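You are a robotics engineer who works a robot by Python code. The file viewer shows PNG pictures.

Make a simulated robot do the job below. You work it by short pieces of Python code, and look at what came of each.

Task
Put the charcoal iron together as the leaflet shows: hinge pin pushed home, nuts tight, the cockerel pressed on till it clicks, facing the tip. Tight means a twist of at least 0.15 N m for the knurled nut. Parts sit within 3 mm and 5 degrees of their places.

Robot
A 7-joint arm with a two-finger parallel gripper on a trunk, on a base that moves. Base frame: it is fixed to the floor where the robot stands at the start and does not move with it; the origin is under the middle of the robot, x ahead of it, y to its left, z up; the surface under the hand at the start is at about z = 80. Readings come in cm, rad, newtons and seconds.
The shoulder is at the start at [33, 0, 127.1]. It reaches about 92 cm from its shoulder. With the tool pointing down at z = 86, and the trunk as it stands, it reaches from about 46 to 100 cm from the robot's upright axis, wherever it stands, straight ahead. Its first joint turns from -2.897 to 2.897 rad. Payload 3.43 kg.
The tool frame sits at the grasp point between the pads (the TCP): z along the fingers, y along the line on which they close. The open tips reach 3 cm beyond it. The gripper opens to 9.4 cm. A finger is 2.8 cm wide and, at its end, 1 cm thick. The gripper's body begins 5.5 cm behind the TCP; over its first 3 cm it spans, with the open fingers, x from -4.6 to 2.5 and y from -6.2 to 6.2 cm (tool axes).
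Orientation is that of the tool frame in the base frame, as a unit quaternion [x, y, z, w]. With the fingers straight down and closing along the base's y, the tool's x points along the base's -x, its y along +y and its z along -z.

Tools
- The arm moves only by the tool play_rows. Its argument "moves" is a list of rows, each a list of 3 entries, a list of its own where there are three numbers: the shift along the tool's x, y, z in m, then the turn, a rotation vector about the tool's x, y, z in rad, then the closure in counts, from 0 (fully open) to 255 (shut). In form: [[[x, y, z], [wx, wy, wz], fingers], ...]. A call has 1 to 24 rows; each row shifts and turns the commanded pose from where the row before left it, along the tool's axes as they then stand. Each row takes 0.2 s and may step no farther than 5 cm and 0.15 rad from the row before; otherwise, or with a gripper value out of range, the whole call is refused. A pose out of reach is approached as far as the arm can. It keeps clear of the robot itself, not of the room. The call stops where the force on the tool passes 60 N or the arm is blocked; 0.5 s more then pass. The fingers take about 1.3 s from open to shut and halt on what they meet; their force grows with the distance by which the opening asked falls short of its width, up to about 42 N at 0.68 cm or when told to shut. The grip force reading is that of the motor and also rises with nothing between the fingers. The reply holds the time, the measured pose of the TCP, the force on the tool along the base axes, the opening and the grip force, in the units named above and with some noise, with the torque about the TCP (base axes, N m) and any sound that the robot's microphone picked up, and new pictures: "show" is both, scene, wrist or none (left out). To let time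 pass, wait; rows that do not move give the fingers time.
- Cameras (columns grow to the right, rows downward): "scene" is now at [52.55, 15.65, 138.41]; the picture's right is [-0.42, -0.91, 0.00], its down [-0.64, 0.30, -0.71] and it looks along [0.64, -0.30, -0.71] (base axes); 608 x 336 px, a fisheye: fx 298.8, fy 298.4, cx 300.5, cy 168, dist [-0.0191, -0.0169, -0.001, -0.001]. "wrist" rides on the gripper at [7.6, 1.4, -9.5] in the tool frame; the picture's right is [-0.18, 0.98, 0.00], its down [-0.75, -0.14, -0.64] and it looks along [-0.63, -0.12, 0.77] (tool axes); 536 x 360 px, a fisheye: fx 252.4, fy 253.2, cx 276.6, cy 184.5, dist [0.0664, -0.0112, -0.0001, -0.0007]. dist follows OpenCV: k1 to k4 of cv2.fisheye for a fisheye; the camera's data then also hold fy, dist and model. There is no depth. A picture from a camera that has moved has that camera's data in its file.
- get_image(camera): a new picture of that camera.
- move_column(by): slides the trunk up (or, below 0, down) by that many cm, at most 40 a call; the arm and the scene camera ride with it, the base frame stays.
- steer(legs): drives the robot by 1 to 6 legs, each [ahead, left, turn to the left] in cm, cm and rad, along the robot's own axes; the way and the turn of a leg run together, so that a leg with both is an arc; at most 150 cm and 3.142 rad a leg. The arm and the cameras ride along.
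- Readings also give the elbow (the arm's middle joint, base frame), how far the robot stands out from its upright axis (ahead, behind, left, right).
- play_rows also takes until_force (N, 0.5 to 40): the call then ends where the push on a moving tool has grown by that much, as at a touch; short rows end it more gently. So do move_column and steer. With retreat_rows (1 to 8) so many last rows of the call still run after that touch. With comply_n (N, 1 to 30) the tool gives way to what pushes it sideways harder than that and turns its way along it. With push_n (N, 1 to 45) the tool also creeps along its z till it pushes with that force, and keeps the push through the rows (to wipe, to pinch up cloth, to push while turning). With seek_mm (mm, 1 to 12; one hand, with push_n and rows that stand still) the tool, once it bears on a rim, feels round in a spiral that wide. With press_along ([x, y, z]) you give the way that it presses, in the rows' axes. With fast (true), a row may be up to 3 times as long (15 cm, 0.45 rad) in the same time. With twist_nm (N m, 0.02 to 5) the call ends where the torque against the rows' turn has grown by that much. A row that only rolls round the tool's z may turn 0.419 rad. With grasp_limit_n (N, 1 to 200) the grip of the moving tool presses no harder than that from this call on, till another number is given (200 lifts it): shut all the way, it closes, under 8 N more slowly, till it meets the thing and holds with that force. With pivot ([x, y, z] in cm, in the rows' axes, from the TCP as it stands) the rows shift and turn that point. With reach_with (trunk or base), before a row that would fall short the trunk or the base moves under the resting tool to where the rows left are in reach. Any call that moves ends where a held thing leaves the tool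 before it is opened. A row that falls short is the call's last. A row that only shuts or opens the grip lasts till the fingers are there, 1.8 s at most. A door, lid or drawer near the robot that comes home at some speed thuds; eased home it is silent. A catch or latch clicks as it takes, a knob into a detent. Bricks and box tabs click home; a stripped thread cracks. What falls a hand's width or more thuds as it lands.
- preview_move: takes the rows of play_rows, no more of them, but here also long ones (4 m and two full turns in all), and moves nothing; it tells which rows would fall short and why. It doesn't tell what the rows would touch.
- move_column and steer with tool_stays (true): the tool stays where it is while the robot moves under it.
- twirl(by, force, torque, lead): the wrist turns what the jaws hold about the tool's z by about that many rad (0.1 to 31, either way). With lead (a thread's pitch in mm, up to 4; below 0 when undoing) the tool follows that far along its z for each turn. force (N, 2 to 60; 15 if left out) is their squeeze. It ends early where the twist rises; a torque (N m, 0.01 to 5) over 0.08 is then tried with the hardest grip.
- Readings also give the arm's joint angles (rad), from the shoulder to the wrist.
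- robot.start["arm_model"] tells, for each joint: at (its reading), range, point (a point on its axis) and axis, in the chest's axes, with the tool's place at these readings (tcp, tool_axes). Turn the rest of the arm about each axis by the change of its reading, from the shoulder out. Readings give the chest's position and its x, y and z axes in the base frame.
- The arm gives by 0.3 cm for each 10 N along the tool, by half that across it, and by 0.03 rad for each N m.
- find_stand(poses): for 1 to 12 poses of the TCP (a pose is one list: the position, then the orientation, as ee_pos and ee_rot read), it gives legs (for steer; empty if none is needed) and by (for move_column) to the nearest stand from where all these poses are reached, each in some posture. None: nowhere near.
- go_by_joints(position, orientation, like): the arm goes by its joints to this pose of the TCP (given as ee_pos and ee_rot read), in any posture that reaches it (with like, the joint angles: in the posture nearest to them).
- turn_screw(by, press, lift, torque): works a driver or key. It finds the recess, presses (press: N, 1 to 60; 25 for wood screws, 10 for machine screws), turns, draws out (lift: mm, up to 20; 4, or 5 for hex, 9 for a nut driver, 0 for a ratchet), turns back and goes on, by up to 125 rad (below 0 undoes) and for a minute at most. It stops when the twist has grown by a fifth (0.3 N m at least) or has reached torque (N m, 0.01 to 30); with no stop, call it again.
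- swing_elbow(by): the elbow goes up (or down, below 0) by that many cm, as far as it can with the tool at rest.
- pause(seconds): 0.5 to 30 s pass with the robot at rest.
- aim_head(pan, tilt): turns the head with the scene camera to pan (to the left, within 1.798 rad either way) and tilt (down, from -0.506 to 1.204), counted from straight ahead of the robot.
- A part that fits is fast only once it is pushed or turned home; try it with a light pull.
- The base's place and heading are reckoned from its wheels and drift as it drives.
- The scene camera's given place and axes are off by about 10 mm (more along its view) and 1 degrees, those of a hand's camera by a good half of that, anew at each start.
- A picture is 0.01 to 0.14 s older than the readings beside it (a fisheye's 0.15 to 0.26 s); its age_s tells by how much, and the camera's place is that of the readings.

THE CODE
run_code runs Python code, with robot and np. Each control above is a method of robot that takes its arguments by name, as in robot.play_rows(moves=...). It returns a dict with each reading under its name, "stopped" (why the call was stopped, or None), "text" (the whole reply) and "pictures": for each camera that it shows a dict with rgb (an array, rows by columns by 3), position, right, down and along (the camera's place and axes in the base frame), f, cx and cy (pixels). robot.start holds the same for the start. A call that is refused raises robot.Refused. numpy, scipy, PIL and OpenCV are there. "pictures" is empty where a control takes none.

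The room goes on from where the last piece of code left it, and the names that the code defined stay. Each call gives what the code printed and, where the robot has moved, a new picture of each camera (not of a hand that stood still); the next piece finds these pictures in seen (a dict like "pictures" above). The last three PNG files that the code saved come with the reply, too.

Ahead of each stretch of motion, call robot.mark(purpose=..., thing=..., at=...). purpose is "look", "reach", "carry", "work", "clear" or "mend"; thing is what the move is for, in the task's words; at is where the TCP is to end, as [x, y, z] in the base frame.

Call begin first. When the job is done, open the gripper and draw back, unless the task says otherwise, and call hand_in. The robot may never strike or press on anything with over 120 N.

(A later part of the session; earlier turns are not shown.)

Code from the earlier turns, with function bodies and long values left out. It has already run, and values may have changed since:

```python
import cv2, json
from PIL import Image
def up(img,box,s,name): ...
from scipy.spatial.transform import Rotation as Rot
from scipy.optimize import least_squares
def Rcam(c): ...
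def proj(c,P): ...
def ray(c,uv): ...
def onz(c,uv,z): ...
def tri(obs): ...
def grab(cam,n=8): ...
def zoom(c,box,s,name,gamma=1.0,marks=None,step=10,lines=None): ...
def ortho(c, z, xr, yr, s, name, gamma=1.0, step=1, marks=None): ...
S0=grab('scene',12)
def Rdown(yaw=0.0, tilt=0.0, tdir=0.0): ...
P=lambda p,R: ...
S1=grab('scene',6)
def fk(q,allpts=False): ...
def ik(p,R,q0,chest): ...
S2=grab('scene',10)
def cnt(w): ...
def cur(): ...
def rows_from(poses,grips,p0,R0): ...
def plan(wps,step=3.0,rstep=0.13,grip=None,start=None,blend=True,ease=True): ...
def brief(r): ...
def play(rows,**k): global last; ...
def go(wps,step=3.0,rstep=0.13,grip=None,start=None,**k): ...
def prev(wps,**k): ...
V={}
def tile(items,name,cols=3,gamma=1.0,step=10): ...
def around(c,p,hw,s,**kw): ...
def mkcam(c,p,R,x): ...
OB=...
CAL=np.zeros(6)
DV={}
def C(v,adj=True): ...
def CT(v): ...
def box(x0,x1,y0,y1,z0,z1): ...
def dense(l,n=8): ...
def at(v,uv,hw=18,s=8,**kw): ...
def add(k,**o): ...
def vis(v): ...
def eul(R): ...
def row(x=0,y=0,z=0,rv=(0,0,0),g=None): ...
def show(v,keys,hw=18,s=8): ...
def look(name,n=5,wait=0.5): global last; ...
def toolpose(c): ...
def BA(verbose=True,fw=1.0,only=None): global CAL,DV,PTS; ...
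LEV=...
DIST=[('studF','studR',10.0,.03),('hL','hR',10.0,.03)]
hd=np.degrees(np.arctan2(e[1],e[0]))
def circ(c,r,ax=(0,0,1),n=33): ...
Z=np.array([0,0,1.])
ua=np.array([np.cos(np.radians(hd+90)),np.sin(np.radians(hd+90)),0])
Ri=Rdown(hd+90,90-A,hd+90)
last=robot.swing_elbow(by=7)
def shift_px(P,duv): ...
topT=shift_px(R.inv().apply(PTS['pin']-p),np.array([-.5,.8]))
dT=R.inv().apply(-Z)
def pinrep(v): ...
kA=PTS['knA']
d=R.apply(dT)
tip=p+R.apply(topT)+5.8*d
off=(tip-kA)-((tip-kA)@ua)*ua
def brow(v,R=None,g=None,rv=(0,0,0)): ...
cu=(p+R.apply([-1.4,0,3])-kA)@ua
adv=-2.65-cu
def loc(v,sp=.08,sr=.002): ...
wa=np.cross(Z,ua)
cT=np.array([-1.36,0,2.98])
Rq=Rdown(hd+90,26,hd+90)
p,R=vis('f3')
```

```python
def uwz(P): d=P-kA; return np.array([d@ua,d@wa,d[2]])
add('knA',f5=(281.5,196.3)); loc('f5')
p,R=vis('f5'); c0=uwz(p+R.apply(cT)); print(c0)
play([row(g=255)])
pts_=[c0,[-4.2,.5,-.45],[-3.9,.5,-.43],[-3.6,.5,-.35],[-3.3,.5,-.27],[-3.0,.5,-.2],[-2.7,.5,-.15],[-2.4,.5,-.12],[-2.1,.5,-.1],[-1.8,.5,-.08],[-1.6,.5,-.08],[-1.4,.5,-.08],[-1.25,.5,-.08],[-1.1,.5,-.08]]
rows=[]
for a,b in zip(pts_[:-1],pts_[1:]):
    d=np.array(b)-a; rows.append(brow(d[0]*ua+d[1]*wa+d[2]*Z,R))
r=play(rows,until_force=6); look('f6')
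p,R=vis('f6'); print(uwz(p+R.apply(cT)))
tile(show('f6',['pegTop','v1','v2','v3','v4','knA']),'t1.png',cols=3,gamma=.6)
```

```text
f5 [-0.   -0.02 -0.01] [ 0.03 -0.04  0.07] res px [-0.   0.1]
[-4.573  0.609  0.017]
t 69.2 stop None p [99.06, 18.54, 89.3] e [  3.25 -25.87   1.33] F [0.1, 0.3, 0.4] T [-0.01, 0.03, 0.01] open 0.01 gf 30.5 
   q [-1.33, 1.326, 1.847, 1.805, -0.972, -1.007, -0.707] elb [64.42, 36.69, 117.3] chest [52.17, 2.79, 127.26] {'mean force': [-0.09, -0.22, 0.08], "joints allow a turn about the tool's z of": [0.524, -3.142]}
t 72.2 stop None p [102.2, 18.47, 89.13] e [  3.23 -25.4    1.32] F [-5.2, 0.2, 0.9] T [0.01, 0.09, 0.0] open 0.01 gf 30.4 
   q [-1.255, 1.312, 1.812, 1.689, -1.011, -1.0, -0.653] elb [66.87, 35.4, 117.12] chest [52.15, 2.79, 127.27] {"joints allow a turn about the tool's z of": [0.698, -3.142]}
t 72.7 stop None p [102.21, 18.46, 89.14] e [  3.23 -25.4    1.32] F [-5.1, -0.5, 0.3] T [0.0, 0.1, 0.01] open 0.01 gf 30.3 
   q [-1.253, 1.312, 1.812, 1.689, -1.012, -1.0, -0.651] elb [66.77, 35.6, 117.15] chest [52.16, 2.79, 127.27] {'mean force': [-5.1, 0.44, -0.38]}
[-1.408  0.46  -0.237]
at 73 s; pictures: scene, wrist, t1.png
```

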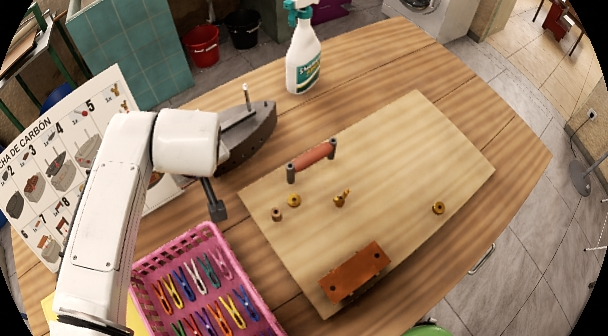

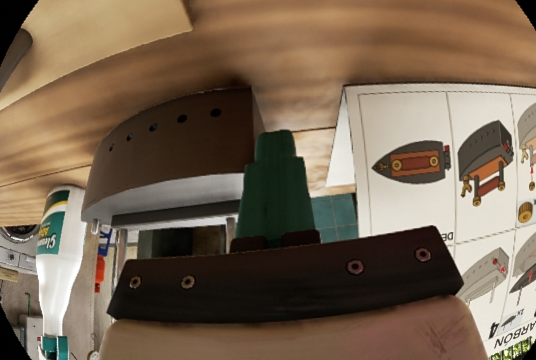

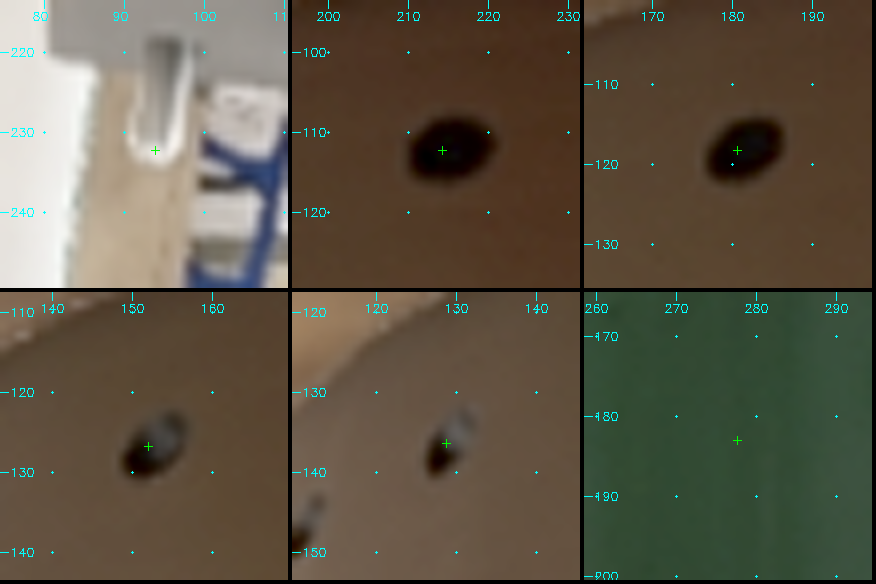

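```python
add('pegTop',f6=(93.7,232.3)); add('v1',f6=(215.4,112.1)); add('v2',f6=(181.5,118.2)); add('v3',f6=(152.8,126.5)); add('v4',f6=(129.5,136.2)); loc('f6')
p,R=vis('f6'); print(uwz(p+R.apply(cT)))
r=play([brow(.12*ua,R)]*3,until_force=6); print(r['text']); look('f7')
p,R=vis('f7'); print(uwz(p+R.apply(cT)))
tile(show('f7',['pegTop','v1','v2','v3','v4'])+[at('f6',(344,88)),at('f7',(344,88))],'t1.png',cols=4,gamma=.6)
```

```text
f6 [-0.04  0.05  0.1 ] [ 0.02 -0.08 -0.02] res px [ 0.4 -0.  -0.1  0.   0.  -0.1 -0.1  0.1 -0.2 -0. ]
[-1.39   0.384 -0.262]
t 73.9 stop None p [102.64, 18.46, 89.12] e [  3.23 -25.4    1.32] F [-4.1, 0.2, -0.2] T [-0.01, 0.11, 0.0] open 0.01 gf 30.4 
   q [-1.246, 1.311, 1.808, 1.677, -1.016, -1.0, -0.646] elb [66.93, 35.34, 117.23] chest [52.16, 2.79, 127.27] {"joints allow a turn about the tool's z of": [0.698, -3.142]}
time_s: 73.9
ee_pos: [102.64, 18.46, 89.12]
ee_rot: [-0.025, 0.975, 0.005, 0.22]
ft_force: [-4.1, 0.2, -0.2]
torque: [-0.01, 0.11, 0.0]
opening: 0.01
grasp_force: 30.4
joint angles: [-1.246, 1.311, 1.808, 1.677, -1.016, -1.0, -0.646]
elbow: [66.93, 35.34, 117.23]
joints allow a turn about the tool's z of: [0.698, -3.142]
trunk travel left (down, up): [-46.7, 14.3]
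robot x, y, heading: [18.87, 3.31, -0.001]
stands out: [85.9, 45.0, 40.0, 31.2]
chest position: [52.16, 2.79, 127.27]
chest axes: [[1.0, -0.0026, -0.0001], [0.0026, 1.0, -0.0001], [0.0001, 0.0001, 1.0]]
head pan, tilt: [-0.6, 1.051]
t 74.4 stop None p [102.64, 18.47, 89.16] e [  3.23 -25.4    1.32] F [-5.3, 0.2, 1.3] T [-0.01, 0.1, 0.02] open 0.01 gf 30.0 
   q [-1.246, 1.312, 1.806, 1.677, -1.016, -1.0, -0.646] elb [66.93, 35.34, 117.23] chest [52.16, 2.79, 127.27] {'mean force': [-4.71, -0.26, -0.23]}
[-0.962  0.436 -0.216]
at 74 s; pictures: scene, wrist, t1.png
```

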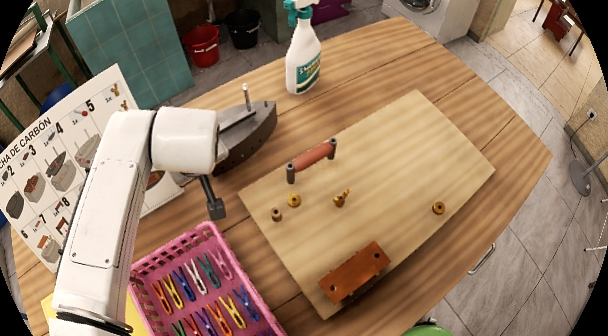

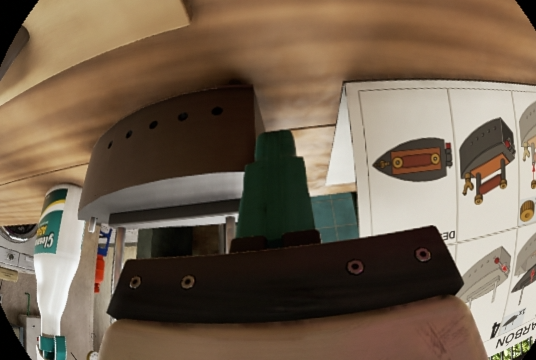

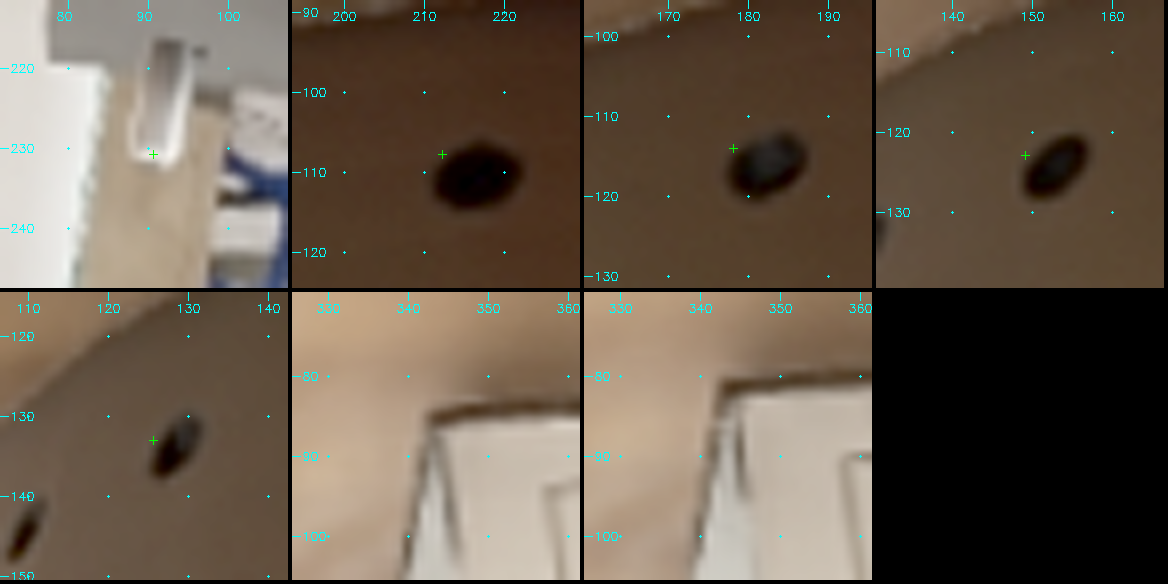

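```python
robot.mark(purpose='clear',thing='hinge pin',at=[105,17,93])
p,R=cur()
go([(p-.7*ua+.3*Z,R),(p-.2*ua+3*Z,Rdown(15,18,3)),([105,17.5,93],Rdown(80))],step=1.5,rstep=.14,grip=cnt(3.2)); look('g1')
zoom(C('g1'),(180,70,340,190),8,'c1.png',gamma=.7,marks=[kA])
```

```text
t 77.2 stop None p [105.16, 17.52, 93.08] e [79.77 -0.18  0.15] F [0.6, 0.6, -0.3] T [0.0, 0.0, -0.01] open 3.2 gf 0.1 
   q [-0.991, 1.302, 1.587, 1.302, -1.311, -1.484, -1.721] elb [74.87, 30.6, 117.39] chest [52.18, 2.78, 127.22] {"joints allow a turn about the tool's z of": [4.712, -1.571]}
t 77.7 stop None p [105.15, 17.52, 93.08] e [79.77 -0.26  0.22] F [0.1, 0.5, 0.3] T [0.02, -0.04, 0.02] open 3.2 gf 0.0 
   q [-0.991, 1.302, 1.587, 1.302, -1.311, -1.484, -1.719] elb [74.87, 30.6, 117.39] chest [52.18, 2.79, 127.22] {'mean force': [0.39, 0.18, 0.03]}
at 78 s; pictures: scene, wrist, c1.png
```

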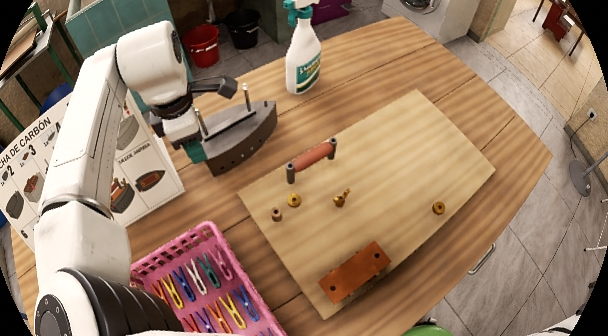

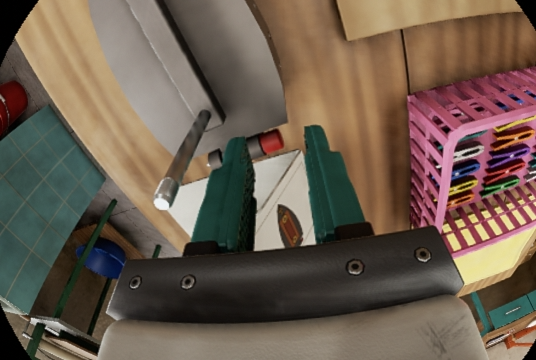

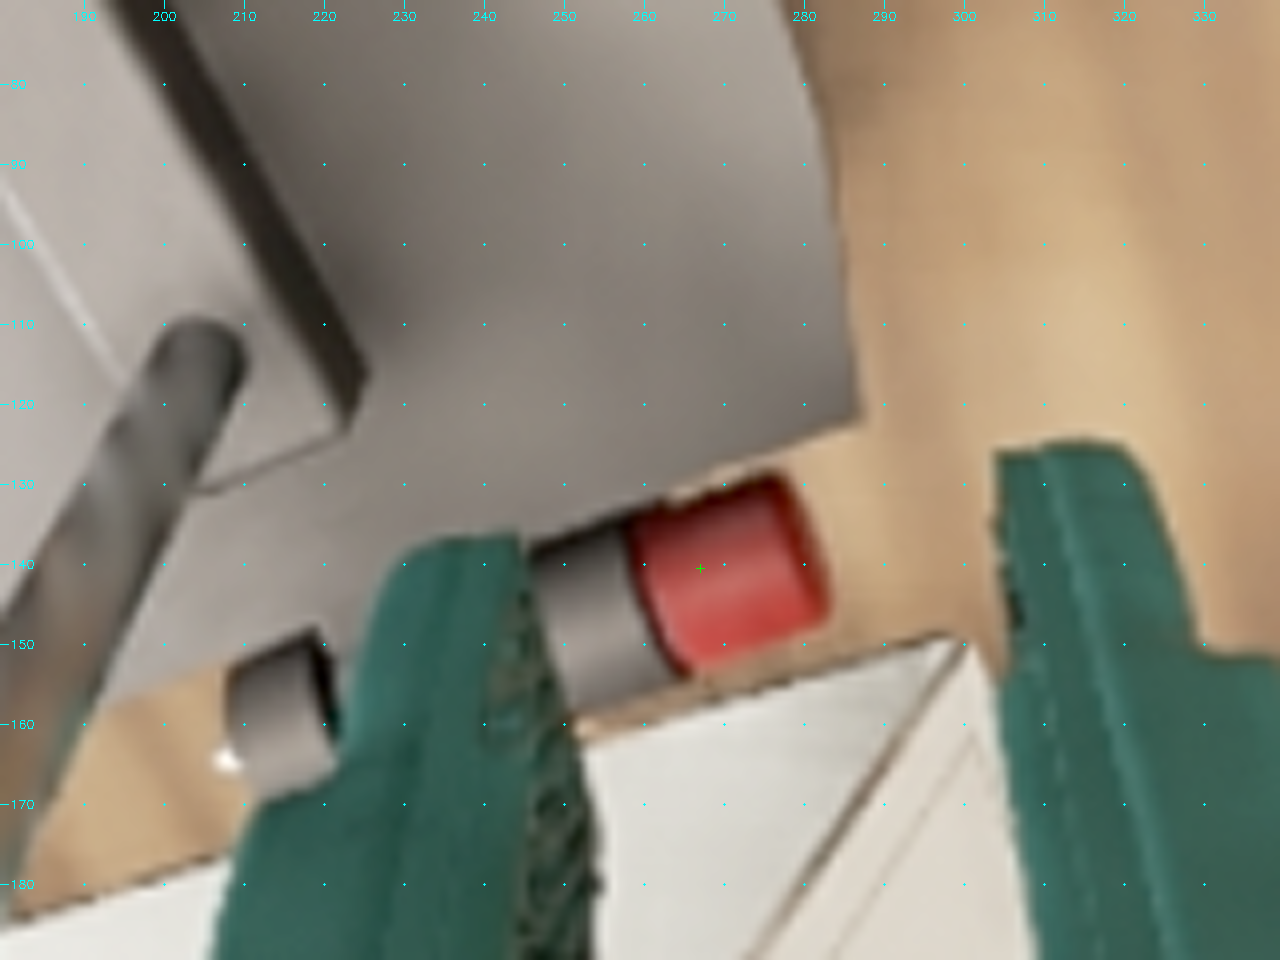

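```python
ck,res=tri([(C('a2'),(273.3,78.8)),(C('a3'),(427,89.3)),(C('a1'),(135.8,89.3)),(C('a5'),(472,117.5))]); print(ck,res)
L=[circ(ck,.8),circ([ck[0],ck[1],81.12],.8)]
tile([around(C(v),ck+Z*.8,36,6,lines=L) for v in ['a2','a3','a5','b1','e3','b4']],'t1.png',gamma=.8)
def side(c,x,yr,zr,s):
    ys=np.arange(yr[1],yr[0],-1/s); zs=np.arange(zr[1],zr[0],-1/s); Zz,Y=np.meshgrid(zs,ys,indexing='ij')
    uv=proj(c,np.stack([np.full(Y.size,x),Y.ravel(),Zz.ravel()],1)).reshape(*Y.shape,2).astype(np.float32)
    im=cv2.remap(c['rgb'],uv[...,0],uv[...,1],cv2.INTER_CUBIC)
    for z in range(int(zr[0])+1,int(zr[1])+1):
        r=int((zr[1]-z)*s); cv2.putText(im,str(z),(0,r+4),0,.4,(0,255,255),1)
        for y in range(int(yr[0]),int(yr[1])+1): cv2.circle(im,(int((yr[1]-y)*s),r),1,(0,255,255),-1); cv2.putText(im,str(y),(int((yr[1]-y)*s)-5,10),0,.4,(0,255,255),1)
    return im
Image.fromarray(np.hstack([side(C(v),ck[0]+s_,(-4.5,2.5),(80.5,87.5),60) for v,s_ in [('a5',-.3),('b4',.3),('b1',.3)]])).save('t2.png')
```

```text
[84.562 -0.707 82.803] [array([0.2, 0.7]), array([0.3, 0.4]), array([-0.2, -0.5]), array([-0.4, -0.6])]
at 78 s; pictures: t1.png, t2.png
```

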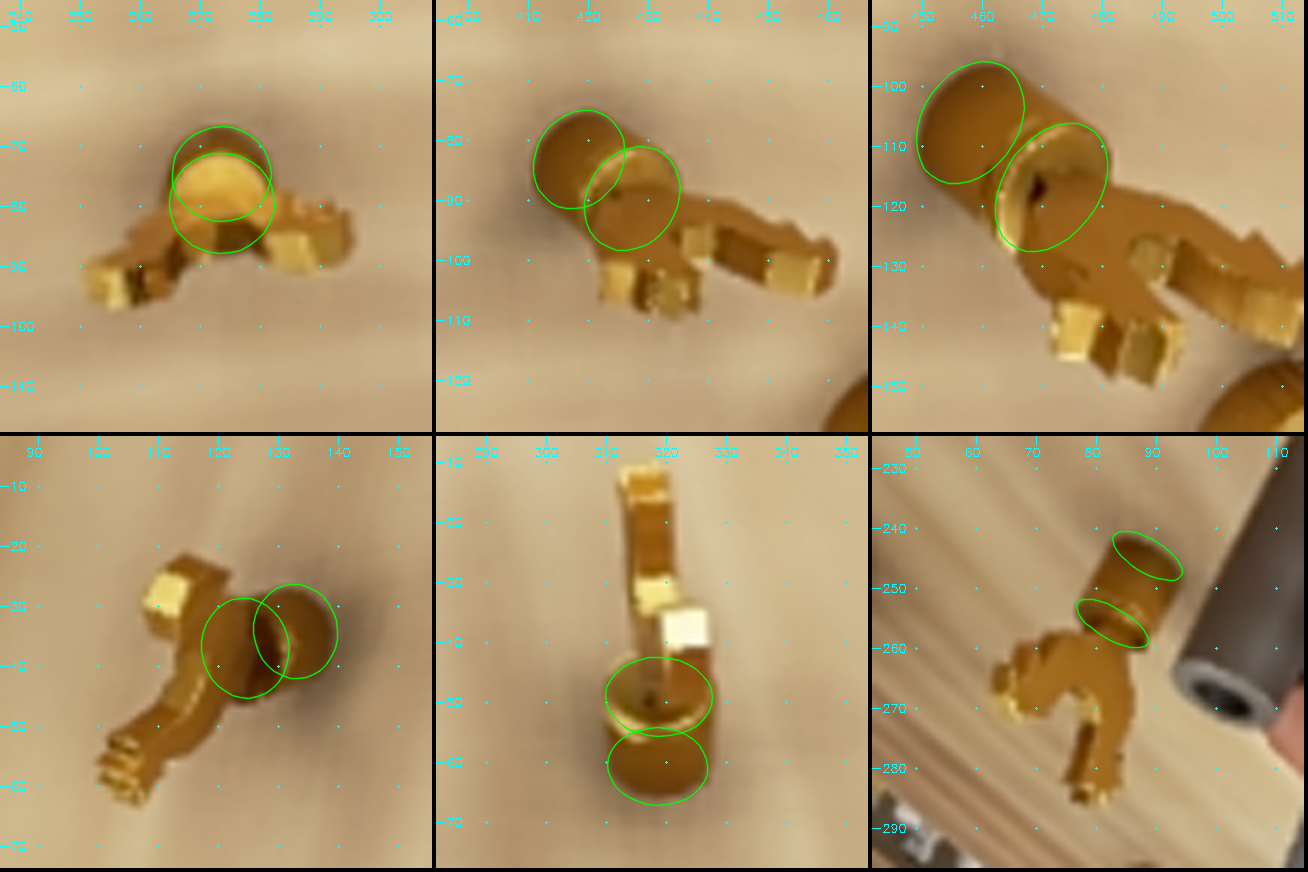

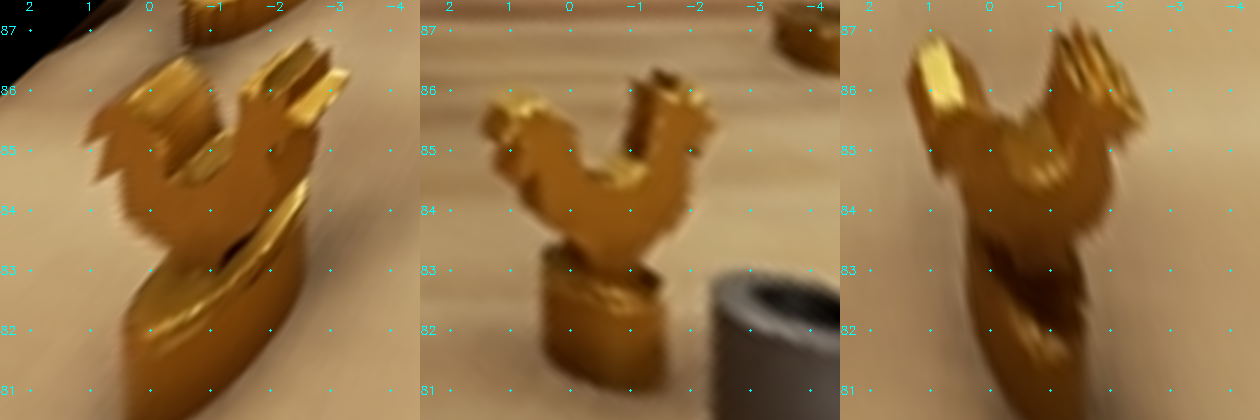

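```python
Rc_=Rdown(90); tg=np.array([ck[0],ck[1],86.0])
robot.mark(purpose='reach',thing='cockerel',at=tg.tolist())
go([([97,11,94.5],Rdown(84)),(tg+[.5,.5,6],Rc_),(tg+[0,0,3.8],Rc_)],grip=cnt(2.4)); look('h1')
L=[circ(ck,.8),circ([ck[0],ck[1],81.12],.8)]
tile(show('h1',['nutA','holder','hL','hR','shA','shB'])+[around(C('h1'),ck+Z*.8,29,5,lines=L)],'t1.png',cols=4,gamma=.8)
```

```text
t 80.4 stop None p [84.63, -0.76, 89.86] e [90.24 -0.24 -0.08] F [-0.1, 0.1, 0.5] T [0.03, -0.03, -0.01] open 2.42 gf 0.0 
   q [-1.056, 1.133, 1.787, 2.1, -1.086, -1.614, -2.656] elb [71.76, 30.17, 110.73] chest [52.31, 2.78, 127.16] {"joints allow a turn about the tool's z of": [2.443, -0.524]}
t 80.9 stop None p [84.63, -0.74, 89.83] e [90.24 -0.16 -0.16] F [0.3, 0.1, 0.4] T [0.07, 0.0, 0.03] open 2.42 gf 0.0 
   q [-1.058, 1.131, 1.789, 2.1, -1.086, -1.613, -2.655] elb [71.76, 30.17, 110.73] chest [52.31, 2.78, 127.15] {'mean force': [0.32, 0.18, 0.07]}
at 81 s; pictures: scene, wrist, t1.png
```

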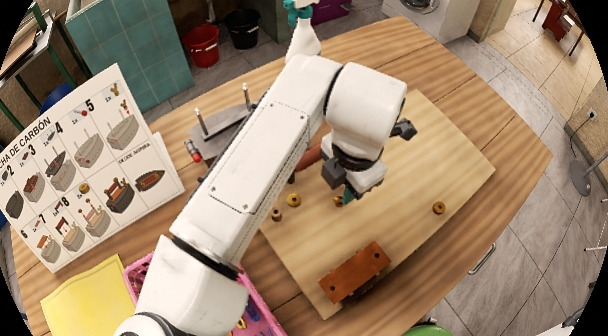

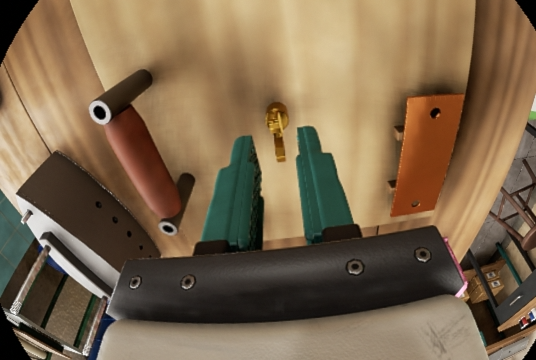

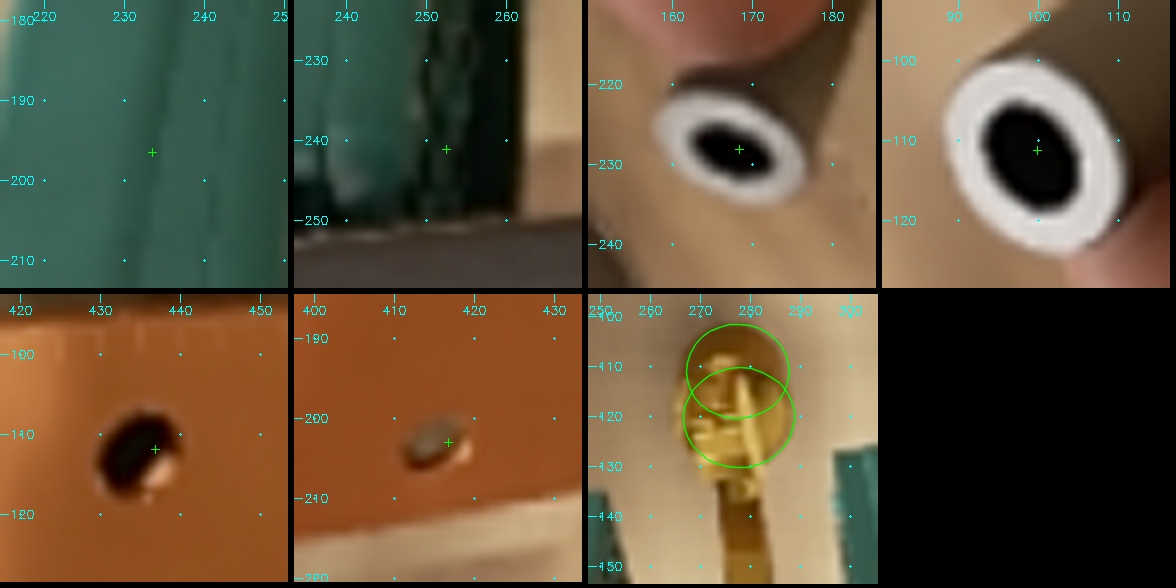

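```python
for k in OB: OB[k].pop('f6',None)
add('hL',h1=(167.3,227.9)); add('hR',h1=(99.3,111.9)); add('shA',h1=(435,112.6)); add('shB',h1=(415.3,203.3)); loc('h1')
go([(tg,Rc_)],step=1.3,start=vis('h1'),until_force=4); look('h2')
play([row(g=255)]); look('h3',wait=0)
tile(show('h2',['hL','hR','shA','shB'])+[around(C(v),ck-Z*.8,18,8,lines=L) for v in ['h2','h3']]+[around(C(v),ck-Z*.8,18,8) for v in ['h2','h3']],'t1.png',cols=4,gamma=.7)
```

```text
h1 [-0.01 -0.    0.08] [-0.12 -0.04  0.06] res px [ 0.1  0.1 -0.  -0.   0.1 -0.1 -0.   0. ]
t 83.0 stop None p [84.54, -0.63, 85.84] e [89.68 -0.08 -0.24] F [0.7, 1.2, 0.1] T [0.01, 0.02, 0.02] open 2.42 gf 0.2 
   q [-1.075, 1.082, 1.857, 2.04, -1.012, -1.557, -2.608] elb [70.82, 29.42, 108.49] chest [52.31, 2.78, 127.16] {"joints allow a turn about the tool's z of": [5.934, -0.873]}
t 83.5 stop None p [84.54, -0.61, 85.85] e [89.68 -0.16 -0.16] F [-1.3, -0.3, 0.2] T [0.02, 0.02, 0.01] open 2.42 gf 0.1 
   q [-1.075, 1.084, 1.857, 2.04, -1.012, -1.557, -2.608] elb [70.84, 29.18, 108.91] chest [52.31, 2.78, 127.15] {'mean force': [0.24, -0.25, -0.29]}
t 84.2 stop None p [84.56, -0.61, 85.83] e [89.68 -0.08 -0.24] F [0.8, -0.6, -0.2] T [-0.01, 0.03, 0.01] open 0.98 gf 42.1 
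   q [-1.075, 1.084, 1.857, 2.039, -1.012, -1.555, -2.606] elb [70.65, 29.64, 108.66] chest [52.31, 2.78, 127.16] {'mean force': [0.1, 0.03, 0.65], "joints allow a turn about the tool's z of": [5.934, -0.873]}
at 84 s; pictures: scene, wrist, t1.png
```

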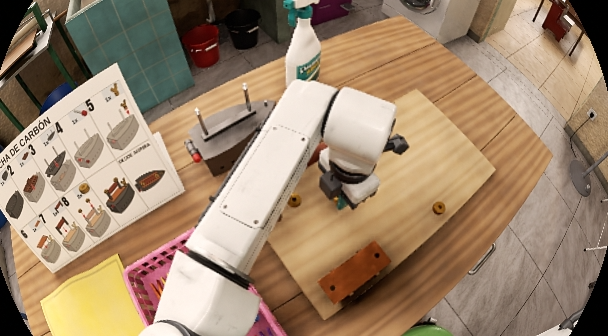

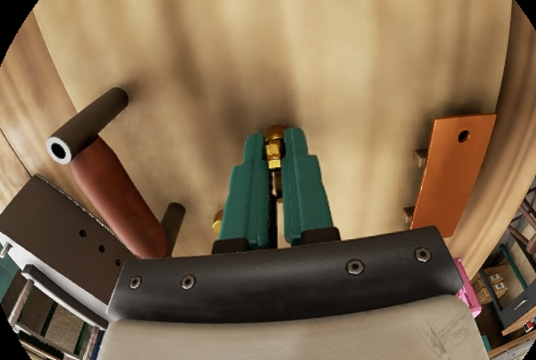

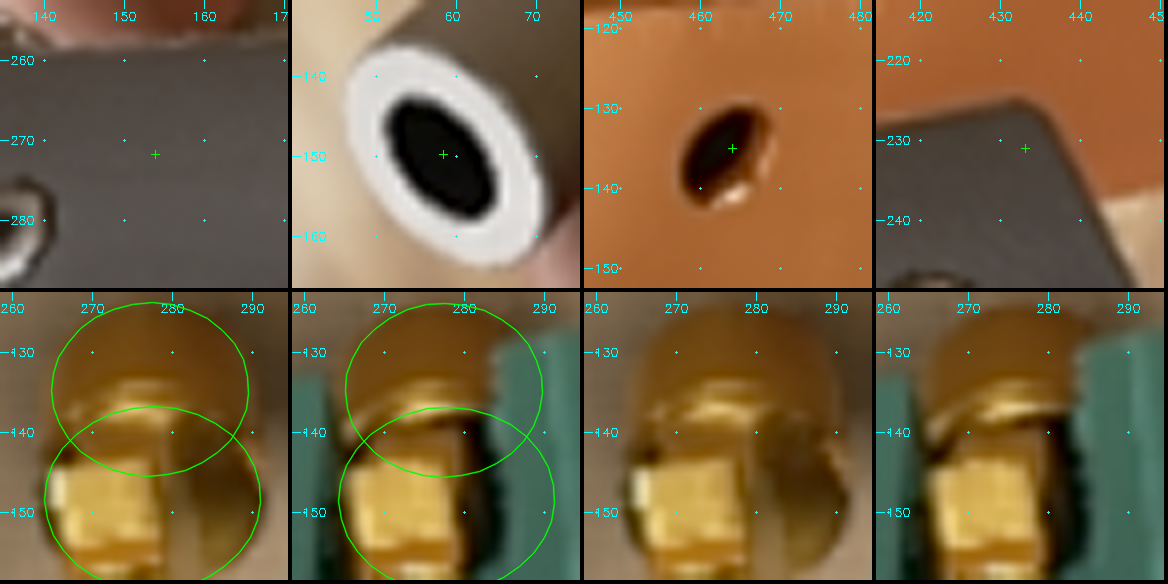

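```python
add('hR',h2=(58.1,150.1)); add('shA',h2=(463.5,136)); loc('h2')
p,R=vis('h2'); ckT=R.inv().apply(np.array([ck[0],ck[1],81.12])-p); print(ckT)
peg=PTS['pegTop'].copy()
robot.mark(purpose='carry',thing='cockerel',at=[peg[0],peg[1],92.2])
go([([85,-.6,94],None),([105,0.2,97],Rdown(91.5)),([peg[0],peg[1],96],None)]); look('i1')
zoom(C('i1'),(190,60,380,250),6,'c1.png',gamma=.7,marks=[peg])
tile(show('i1',['hL','hR','nutA','holder','bdFL','pegTop'])+[(CT('i1'),(259,116,295,152),8,dict(lines=[circ(ckT,.8),circ(ckT-1.68*Z,.8)]))],'t1.png',cols=4,gamma=.7)
```

```text
h2 [-0.03 -0.03  0.09] [-0.05 -0.03 -0.01] res px [ 0.   0.1  0.  -0.1]
[ 0.001 -0.025  4.847]
t 87.1 stop None p [109.2, 0.42, 96.1] e [91.46  0.08  0.08] F [-0.2, -0.3, 0.1] T [-0.01, -0.02, 0.03] open 0.97 gf 41.8 
   q [-0.632, 1.297, 1.466, 1.225, -1.276, -1.576, -2.178] elb [83.58, 20.72, 117.64] chest [52.32, 2.78, 127.21] {"joints allow a turn about the tool's z of": [5.061, -0.873]}
t 87.6 stop None p [109.18, 0.37, 96.07] e [91.46  0.24  0.08] F [-0.2, -0.2, -0.4] T [0.0, 0.0, 0.01] open 0.97 gf 41.9 
   q [-0.63, 1.297, 1.466, 1.225, -1.278, -1.578, -2.18] elb [83.36, 20.6, 117.61] chest [52.32, 2.78, 127.21] {'mean force': [0.04, 0.2, -0.7]}
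at 88 s; pictures: scene, wrist, c1.png, t1.png
```

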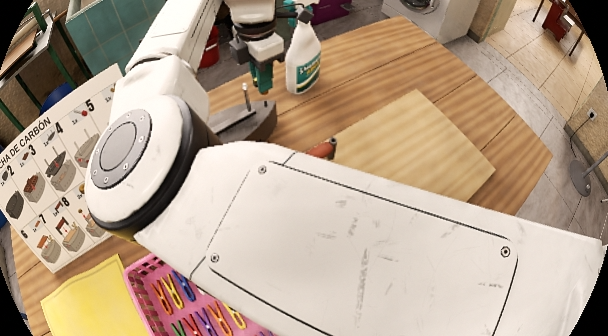

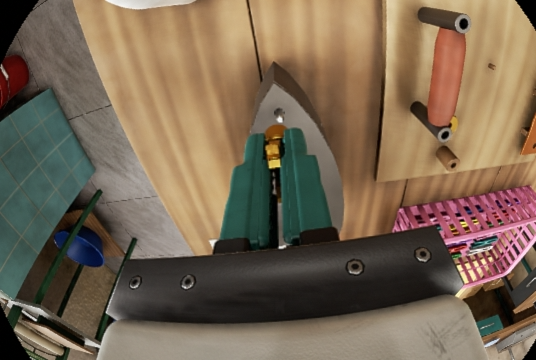

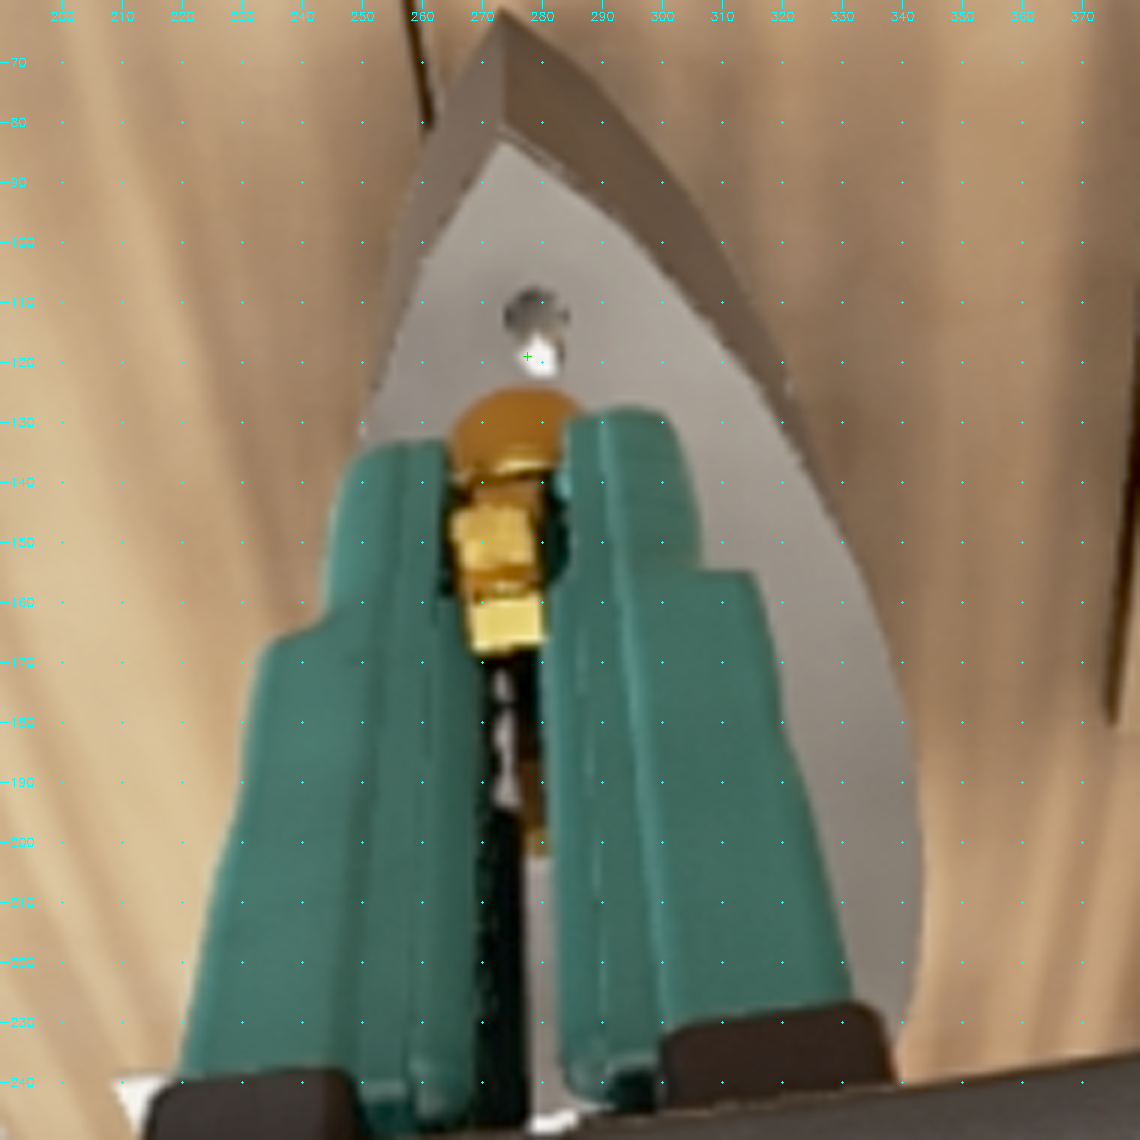

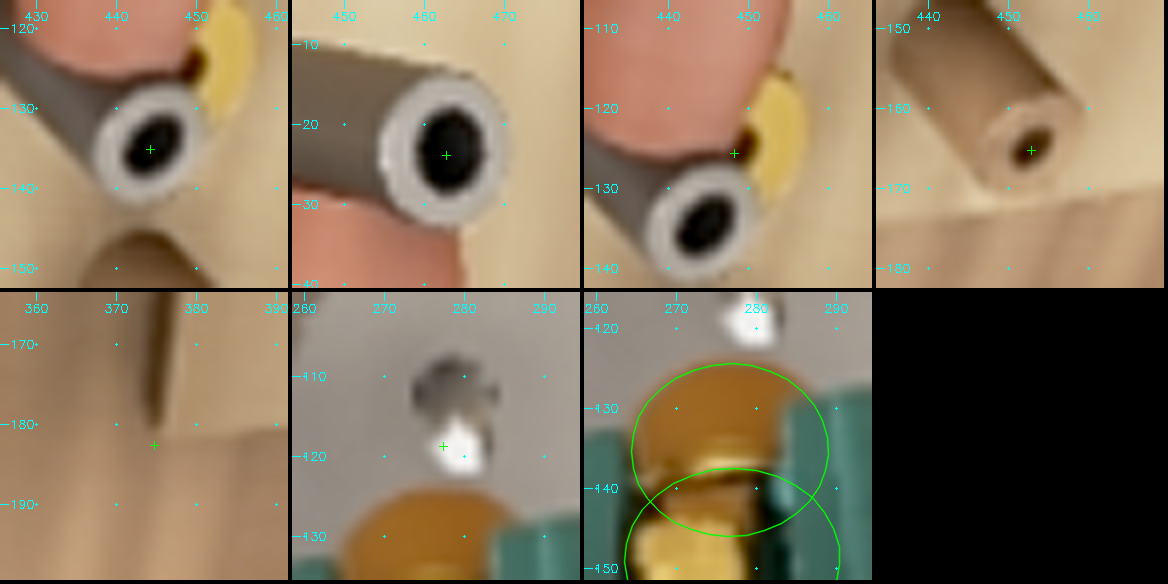

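```python
add('hL',i1=(444.6,134.3)); add('hR',i1=(463.1,23.1)); add('holder',i1=(453,165)); add('bdFL',i1=(376,181.9)); loc('i1')
zp=PTS['pegTop'][2]; zlid=87.38
peg=onz(C('i1'),[[279.2,119.2]],zp)[0]; hole=onz(C('i1'),[[278.8,112]],zlid)[0]; tipL=onz(C('i1'),[[273.3,83]],zlid)[0]; print(peg,hole,tipL)
sr=onz(C('g1'),[[204.3,114.3]],zlid+1.05)[0]; print(sr, onz(C('g1'),[[161,203]],96.17))
e=hole-sr; hd2=np.degrees(np.arctan2(e[1],e[0])); print(hd2)
Rk=Rdown(hd2+180); tg=np.array([peg[0],peg[1],zp+.5])-Rk.apply(ckT); print(tg,vis('i1')[0])
go([(tg,Rk)],step=.8,start=vis('i1')); look('i2')
tile(show('i2',['hL','hR','holder','bdFL',tipL,hole]),'t1.png',cols=3,gamma=.7)
```

```text
i1 [ 0.01 -0.04 -0.06] [0.06 0.04 0.06] res px [-0.7  0.2  0.2  0.  -0.   0.1  0.4 -0.3]
[109.118   0.53   88.7  ] [109.119   0.536  87.38 ] [109.181  -1.85   87.38 ]
[108.845  14.446  88.43 ] [[108.844  14.464  96.17 ]]
-88.87253318635993
[109.093   0.531  94.047] [109.318   0.427  96.125]
t 89.3 stop None p [109.09, 0.43, 93.98] e [91.46  0.24  0.08] F [0.2, -0.6, -0.9] T [0.0, 0.01, -0.01] open 0.97 gf 42.2 
   q [-0.632, 1.265, 1.477, 1.216, -1.251, -1.553, -2.173] elb [83.17, 20.64, 116.16] chest [52.32, 2.78, 127.21] {"joints allow a turn about the tool's z of": [5.061, -0.873]}
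t 89.8 stop None p [109.09, 0.42, 93.99] e [91.46  0.24  0.08] F [-0.8, -0.4, -0.4] T [0.02, -0.01, -0.04] open 0.97 gf 41.6 
   q [-0.632, 1.265, 1.477, 1.216, -1.251, -1.553, -2.173] elb [83.32, 20.72, 116.58] chest [52.32, 2.78, 127.21] {'mean force': [0.42, 0.27, -0.75]}
at 90 s; pictures: scene, wrist, t1.png
```

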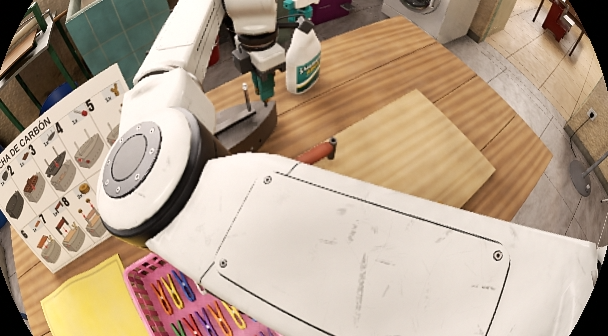

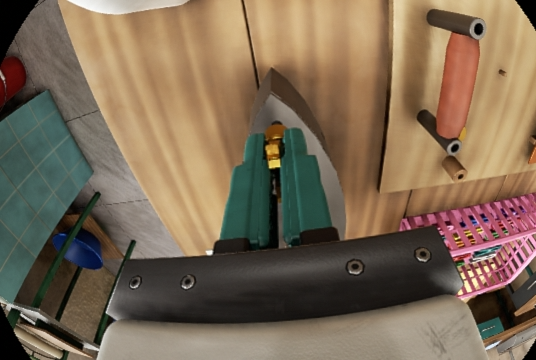

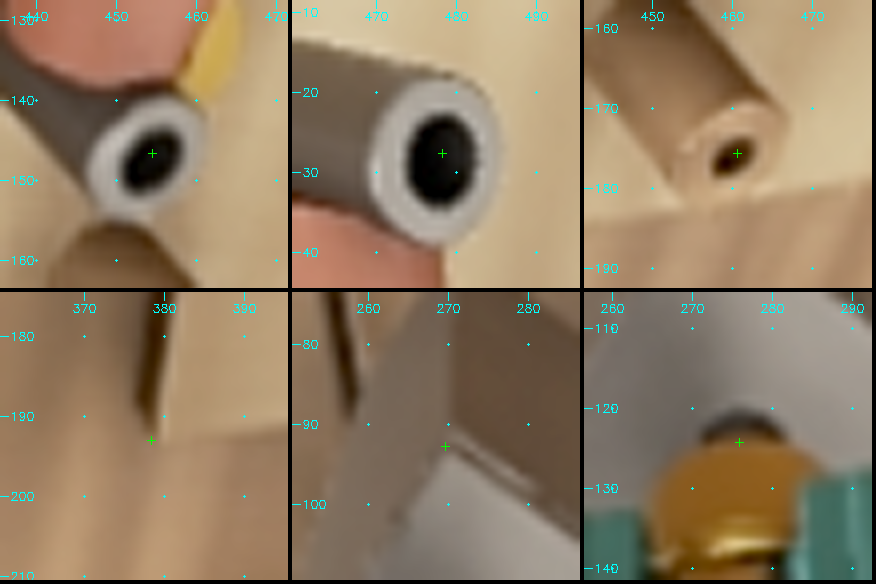

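```python
PTS['hole2']=hole; PTS['tipL']=tipL
add('hL',i2=(454.4,147.5)); add('hR',i2=(478.1,28.5)); add('holder',i2=(460,175.9)); add('bdFL',i2=(379.2,193.4)); add('hole2',i2=(276.4,124.9),i1=(278.8,112)); add('tipL',i2=(270.1,93.3),i1=(273.3,83)); loc('i2')
p,R=vis('i2'); off=R.inv().apply(peg-p)-ckT; print(off,p)
robot.mark(purpose='work',thing='cockerel',at=[peg[0],peg[1],92.2])
r=play([row(off[0],off[1],.1)]+[row(z=.25)]*8,until_force=6); print(r['text']); look('i3')
tile(show('i3',['hL','hR','holder','bdFL',tipL])+[(CT('i3'),(259,116,295,152),8,dict(lines=[circ(ckT,.8),circ(ckT-1.68*Z,.8)]))],'t1.png',cols=3,gamma=.7)
```

```text
i2 [-0.03 -0.01  0.01] [ 0.02 -0.06  0.03] res px [-0.8 -0.1  0.1 -0.3  0.   0.   0.6  0.2 -0.  -0.   0.1  0.2]
[-0.119 -0.019  0.47 ] [109.096   0.401  94.017]
t 92.4 stop stopped in row 9: the force on the tool changed by as much as was asked; the commanded pose now lies on the row's line, as far along as the tool got p [109.02, 0.62, 92.06] e [91.46  0.24 -0.08] F [0.8, 0.7, -3.9] T [-0.1, -0.03, -0.04] open 0.97 gf 42.4 
   q [-0.634, 1.236, 1.482, 1.199, -1.229, -1.531, -2.157] elb [82.91, 20.48, 115.25] chest [52.33, 2.78, 127.2] {"joints allow a turn about the tool's z of": [5.061, -0.873], 'heard': 'snap', 'stopped in row 9': "the force on the tool changed by as much as was asked; the commanded pose now lies on the row's line, as far along as the tool got"}
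time_s: 92.4
ee_pos: [109.02, 0.62, 92.06]
ee_rot: [0.716, -0.698, -0.001, 0.002]
ft_force: [0.8, 0.7, -3.9]
torque: [-0.1, -0.03, -0.04]
opening: 0.97
grasp_force: 42.4
joint angles: [-0.634, 1.236, 1.482, 1.199, -1.229, -1.531, -2.157]
elbow: [82.91, 20.48, 115.25]
joints allow a turn about the tool's z of: [5.061, -0.873]
trunk travel left (down, up): [-46.7, 14.3]
robot x, y, heading: [18.87, 3.31, -0.001]
stands out: [97.8, 45.0, 31.3, 31.2]
chest position: [52.33, 2.78, 127.2]
chest axes: [[1.0, -0.0026, -0.0003], [0.0026, 1.0, -0.0001], [0.0003, 0.0001, 1.0]]
head pan, tilt: [-0.6, 1.051]
heard: snap
stopped in row 9: the force on the tool changed by as much as was asked; the commanded pose now lies on the row's line, as far along as the tool got
t 92.9 stop None p [109.02, 0.62, 92.06] e [91.46  0.32 -0.  ] F [0.8, 1.1, -2.9] T [-0.15, -0.05, 0.01] open 0.97 gf 42.2 
   q [-0.632, 1.236, 1.482, 1.197, -1.229, -1.531, -2.157] elb [82.91, 20.48, 115.25] chest [52.33, 2.78, 127.2] {'mean force': [-0.05, 0.72, -3.04]}
at 93 s; pictures: scene, wrist, t1.png
```

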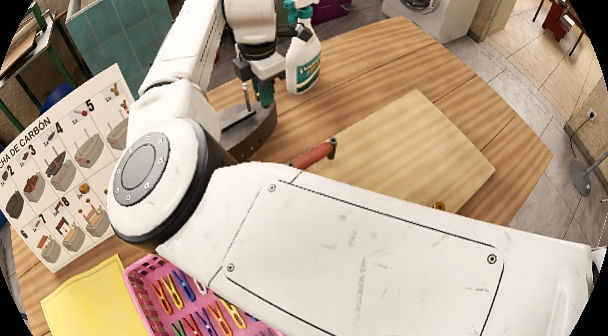

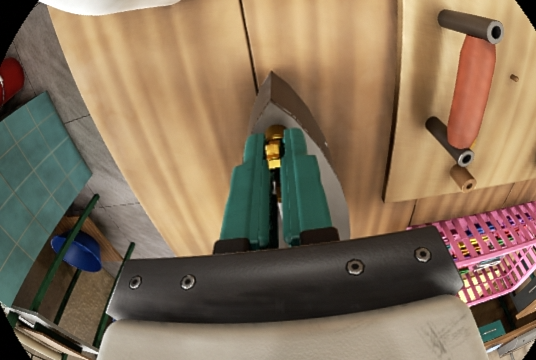

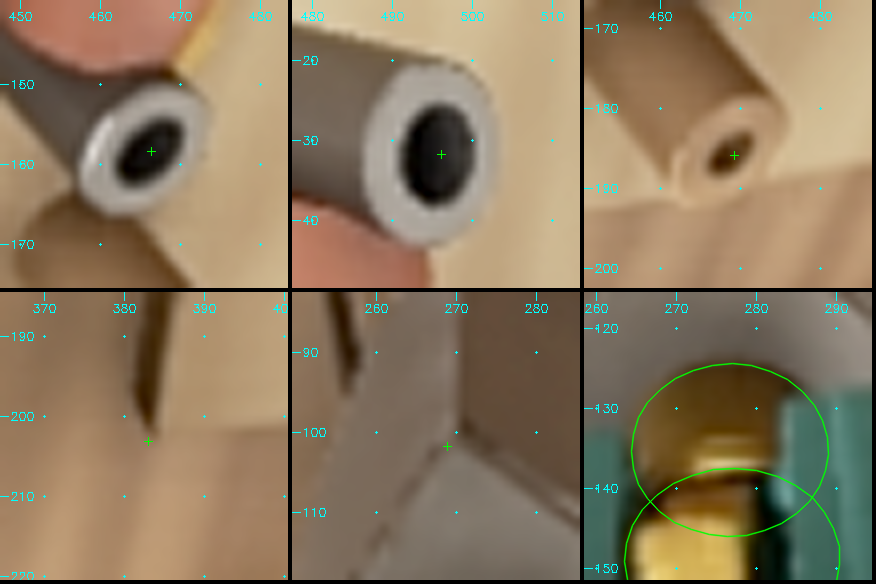

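```python
OB.pop('hole2'); OB.pop('tipL'); DIST.append(('shA','shB',10.0,.03)); LEV.append(['shA','shB'])
BA(only=['shA','shB','hL','hR','nutA'])
sh=(PTS['shA']+PTS['shB'])/2; print(sh)
ims=[ortho(C(v),sh[2],(67,77),(-3,13),45,'o.png') for v in ['e3','h1']]
ortho(C('e3'),sh[2],(67,77),(-3,13),60,'o.png',marks=[PTS['shA'],PTS['shB']])
zoom(C('h2'),(395,105,505,240),7,'c1.png',gamma=.7)
q=np.array(last['joint angles']); ch=np.array(last['chest position'])
for yaw in (90,-90):
    prev([([109,.6,97],None),([85,3,96],Rdown((91+yaw*2)/3)),([sh[0],sh[1],90],Rdown(yaw)),([sh[0],sh[1],85],None)])
    print(ik(np.array([sh[0],sh[1],85]),Rdown(yaw),V['h2']['q']+[0,0,0,0,0,0,0 if yaw>0 else 3],ch))
print('leaflet corner',tri([(S0,(148.3,87.3)),(S2,(116,62.5))]),'bottle',tri([(S0,(284,60)),(S1,(29,45))]))
```

```text
rot deg [-0.568 -0.255 -0.736] t [ 0.3   -0.246 -0.106] sd [0.052 0.058 0.059] [0.029 0.018 0.055] f [ 1.352  2.969  0.1   -0.01 ] cost 91.67801975157151
nutA [89.88  6.25 82.41] 
bdFL [98.04 14.73 81.11] {'a3': [0.3, -0.7], 'd3': [-0.6, 0.0], 'i1': [-0.6, 0.2], 'i2': [-0.6, -0.1]}
hL [94.06  4.26 87.4 ] 
hR [94.07 -5.73 87.41] 
studR [ 86.99 -28.3   91.  ] {'a3': [-0.0, 0.5], 'c2': [-0.7, 0.5]}
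ribR [ 88.04 -27.62  83.24] {'a2': [-0.5, 0.3]}
shA [72.03  0.22 82.72] 
shB [72.02 10.23 82.72] 
[72.027  5.221 82.716]
every row is in reach
(array([-1.418,  1.2  ,  2.177,  2.357, -0.881, -1.451, -2.67 ]), np.float64(8.789147102859929e-05))
every row is in reach
(array([-1.386,  1.23 ,  2.19 ,  2.356, -0.89 , -1.419,  0.437]), np.float64(8.855479990169546e-05))
leaflet corner (array([119.376,  23.943, 108.151]), [array([ 0.5, -0.2]), array([-0.6,  0.5])]) bottle (array([107.427,  -6.005, 111.83 ]), [array([-0.1,  0.1]), array([ 0. , -0.1])])
at 93 s; pictures: scene, wrist, o.png, c1.png
```

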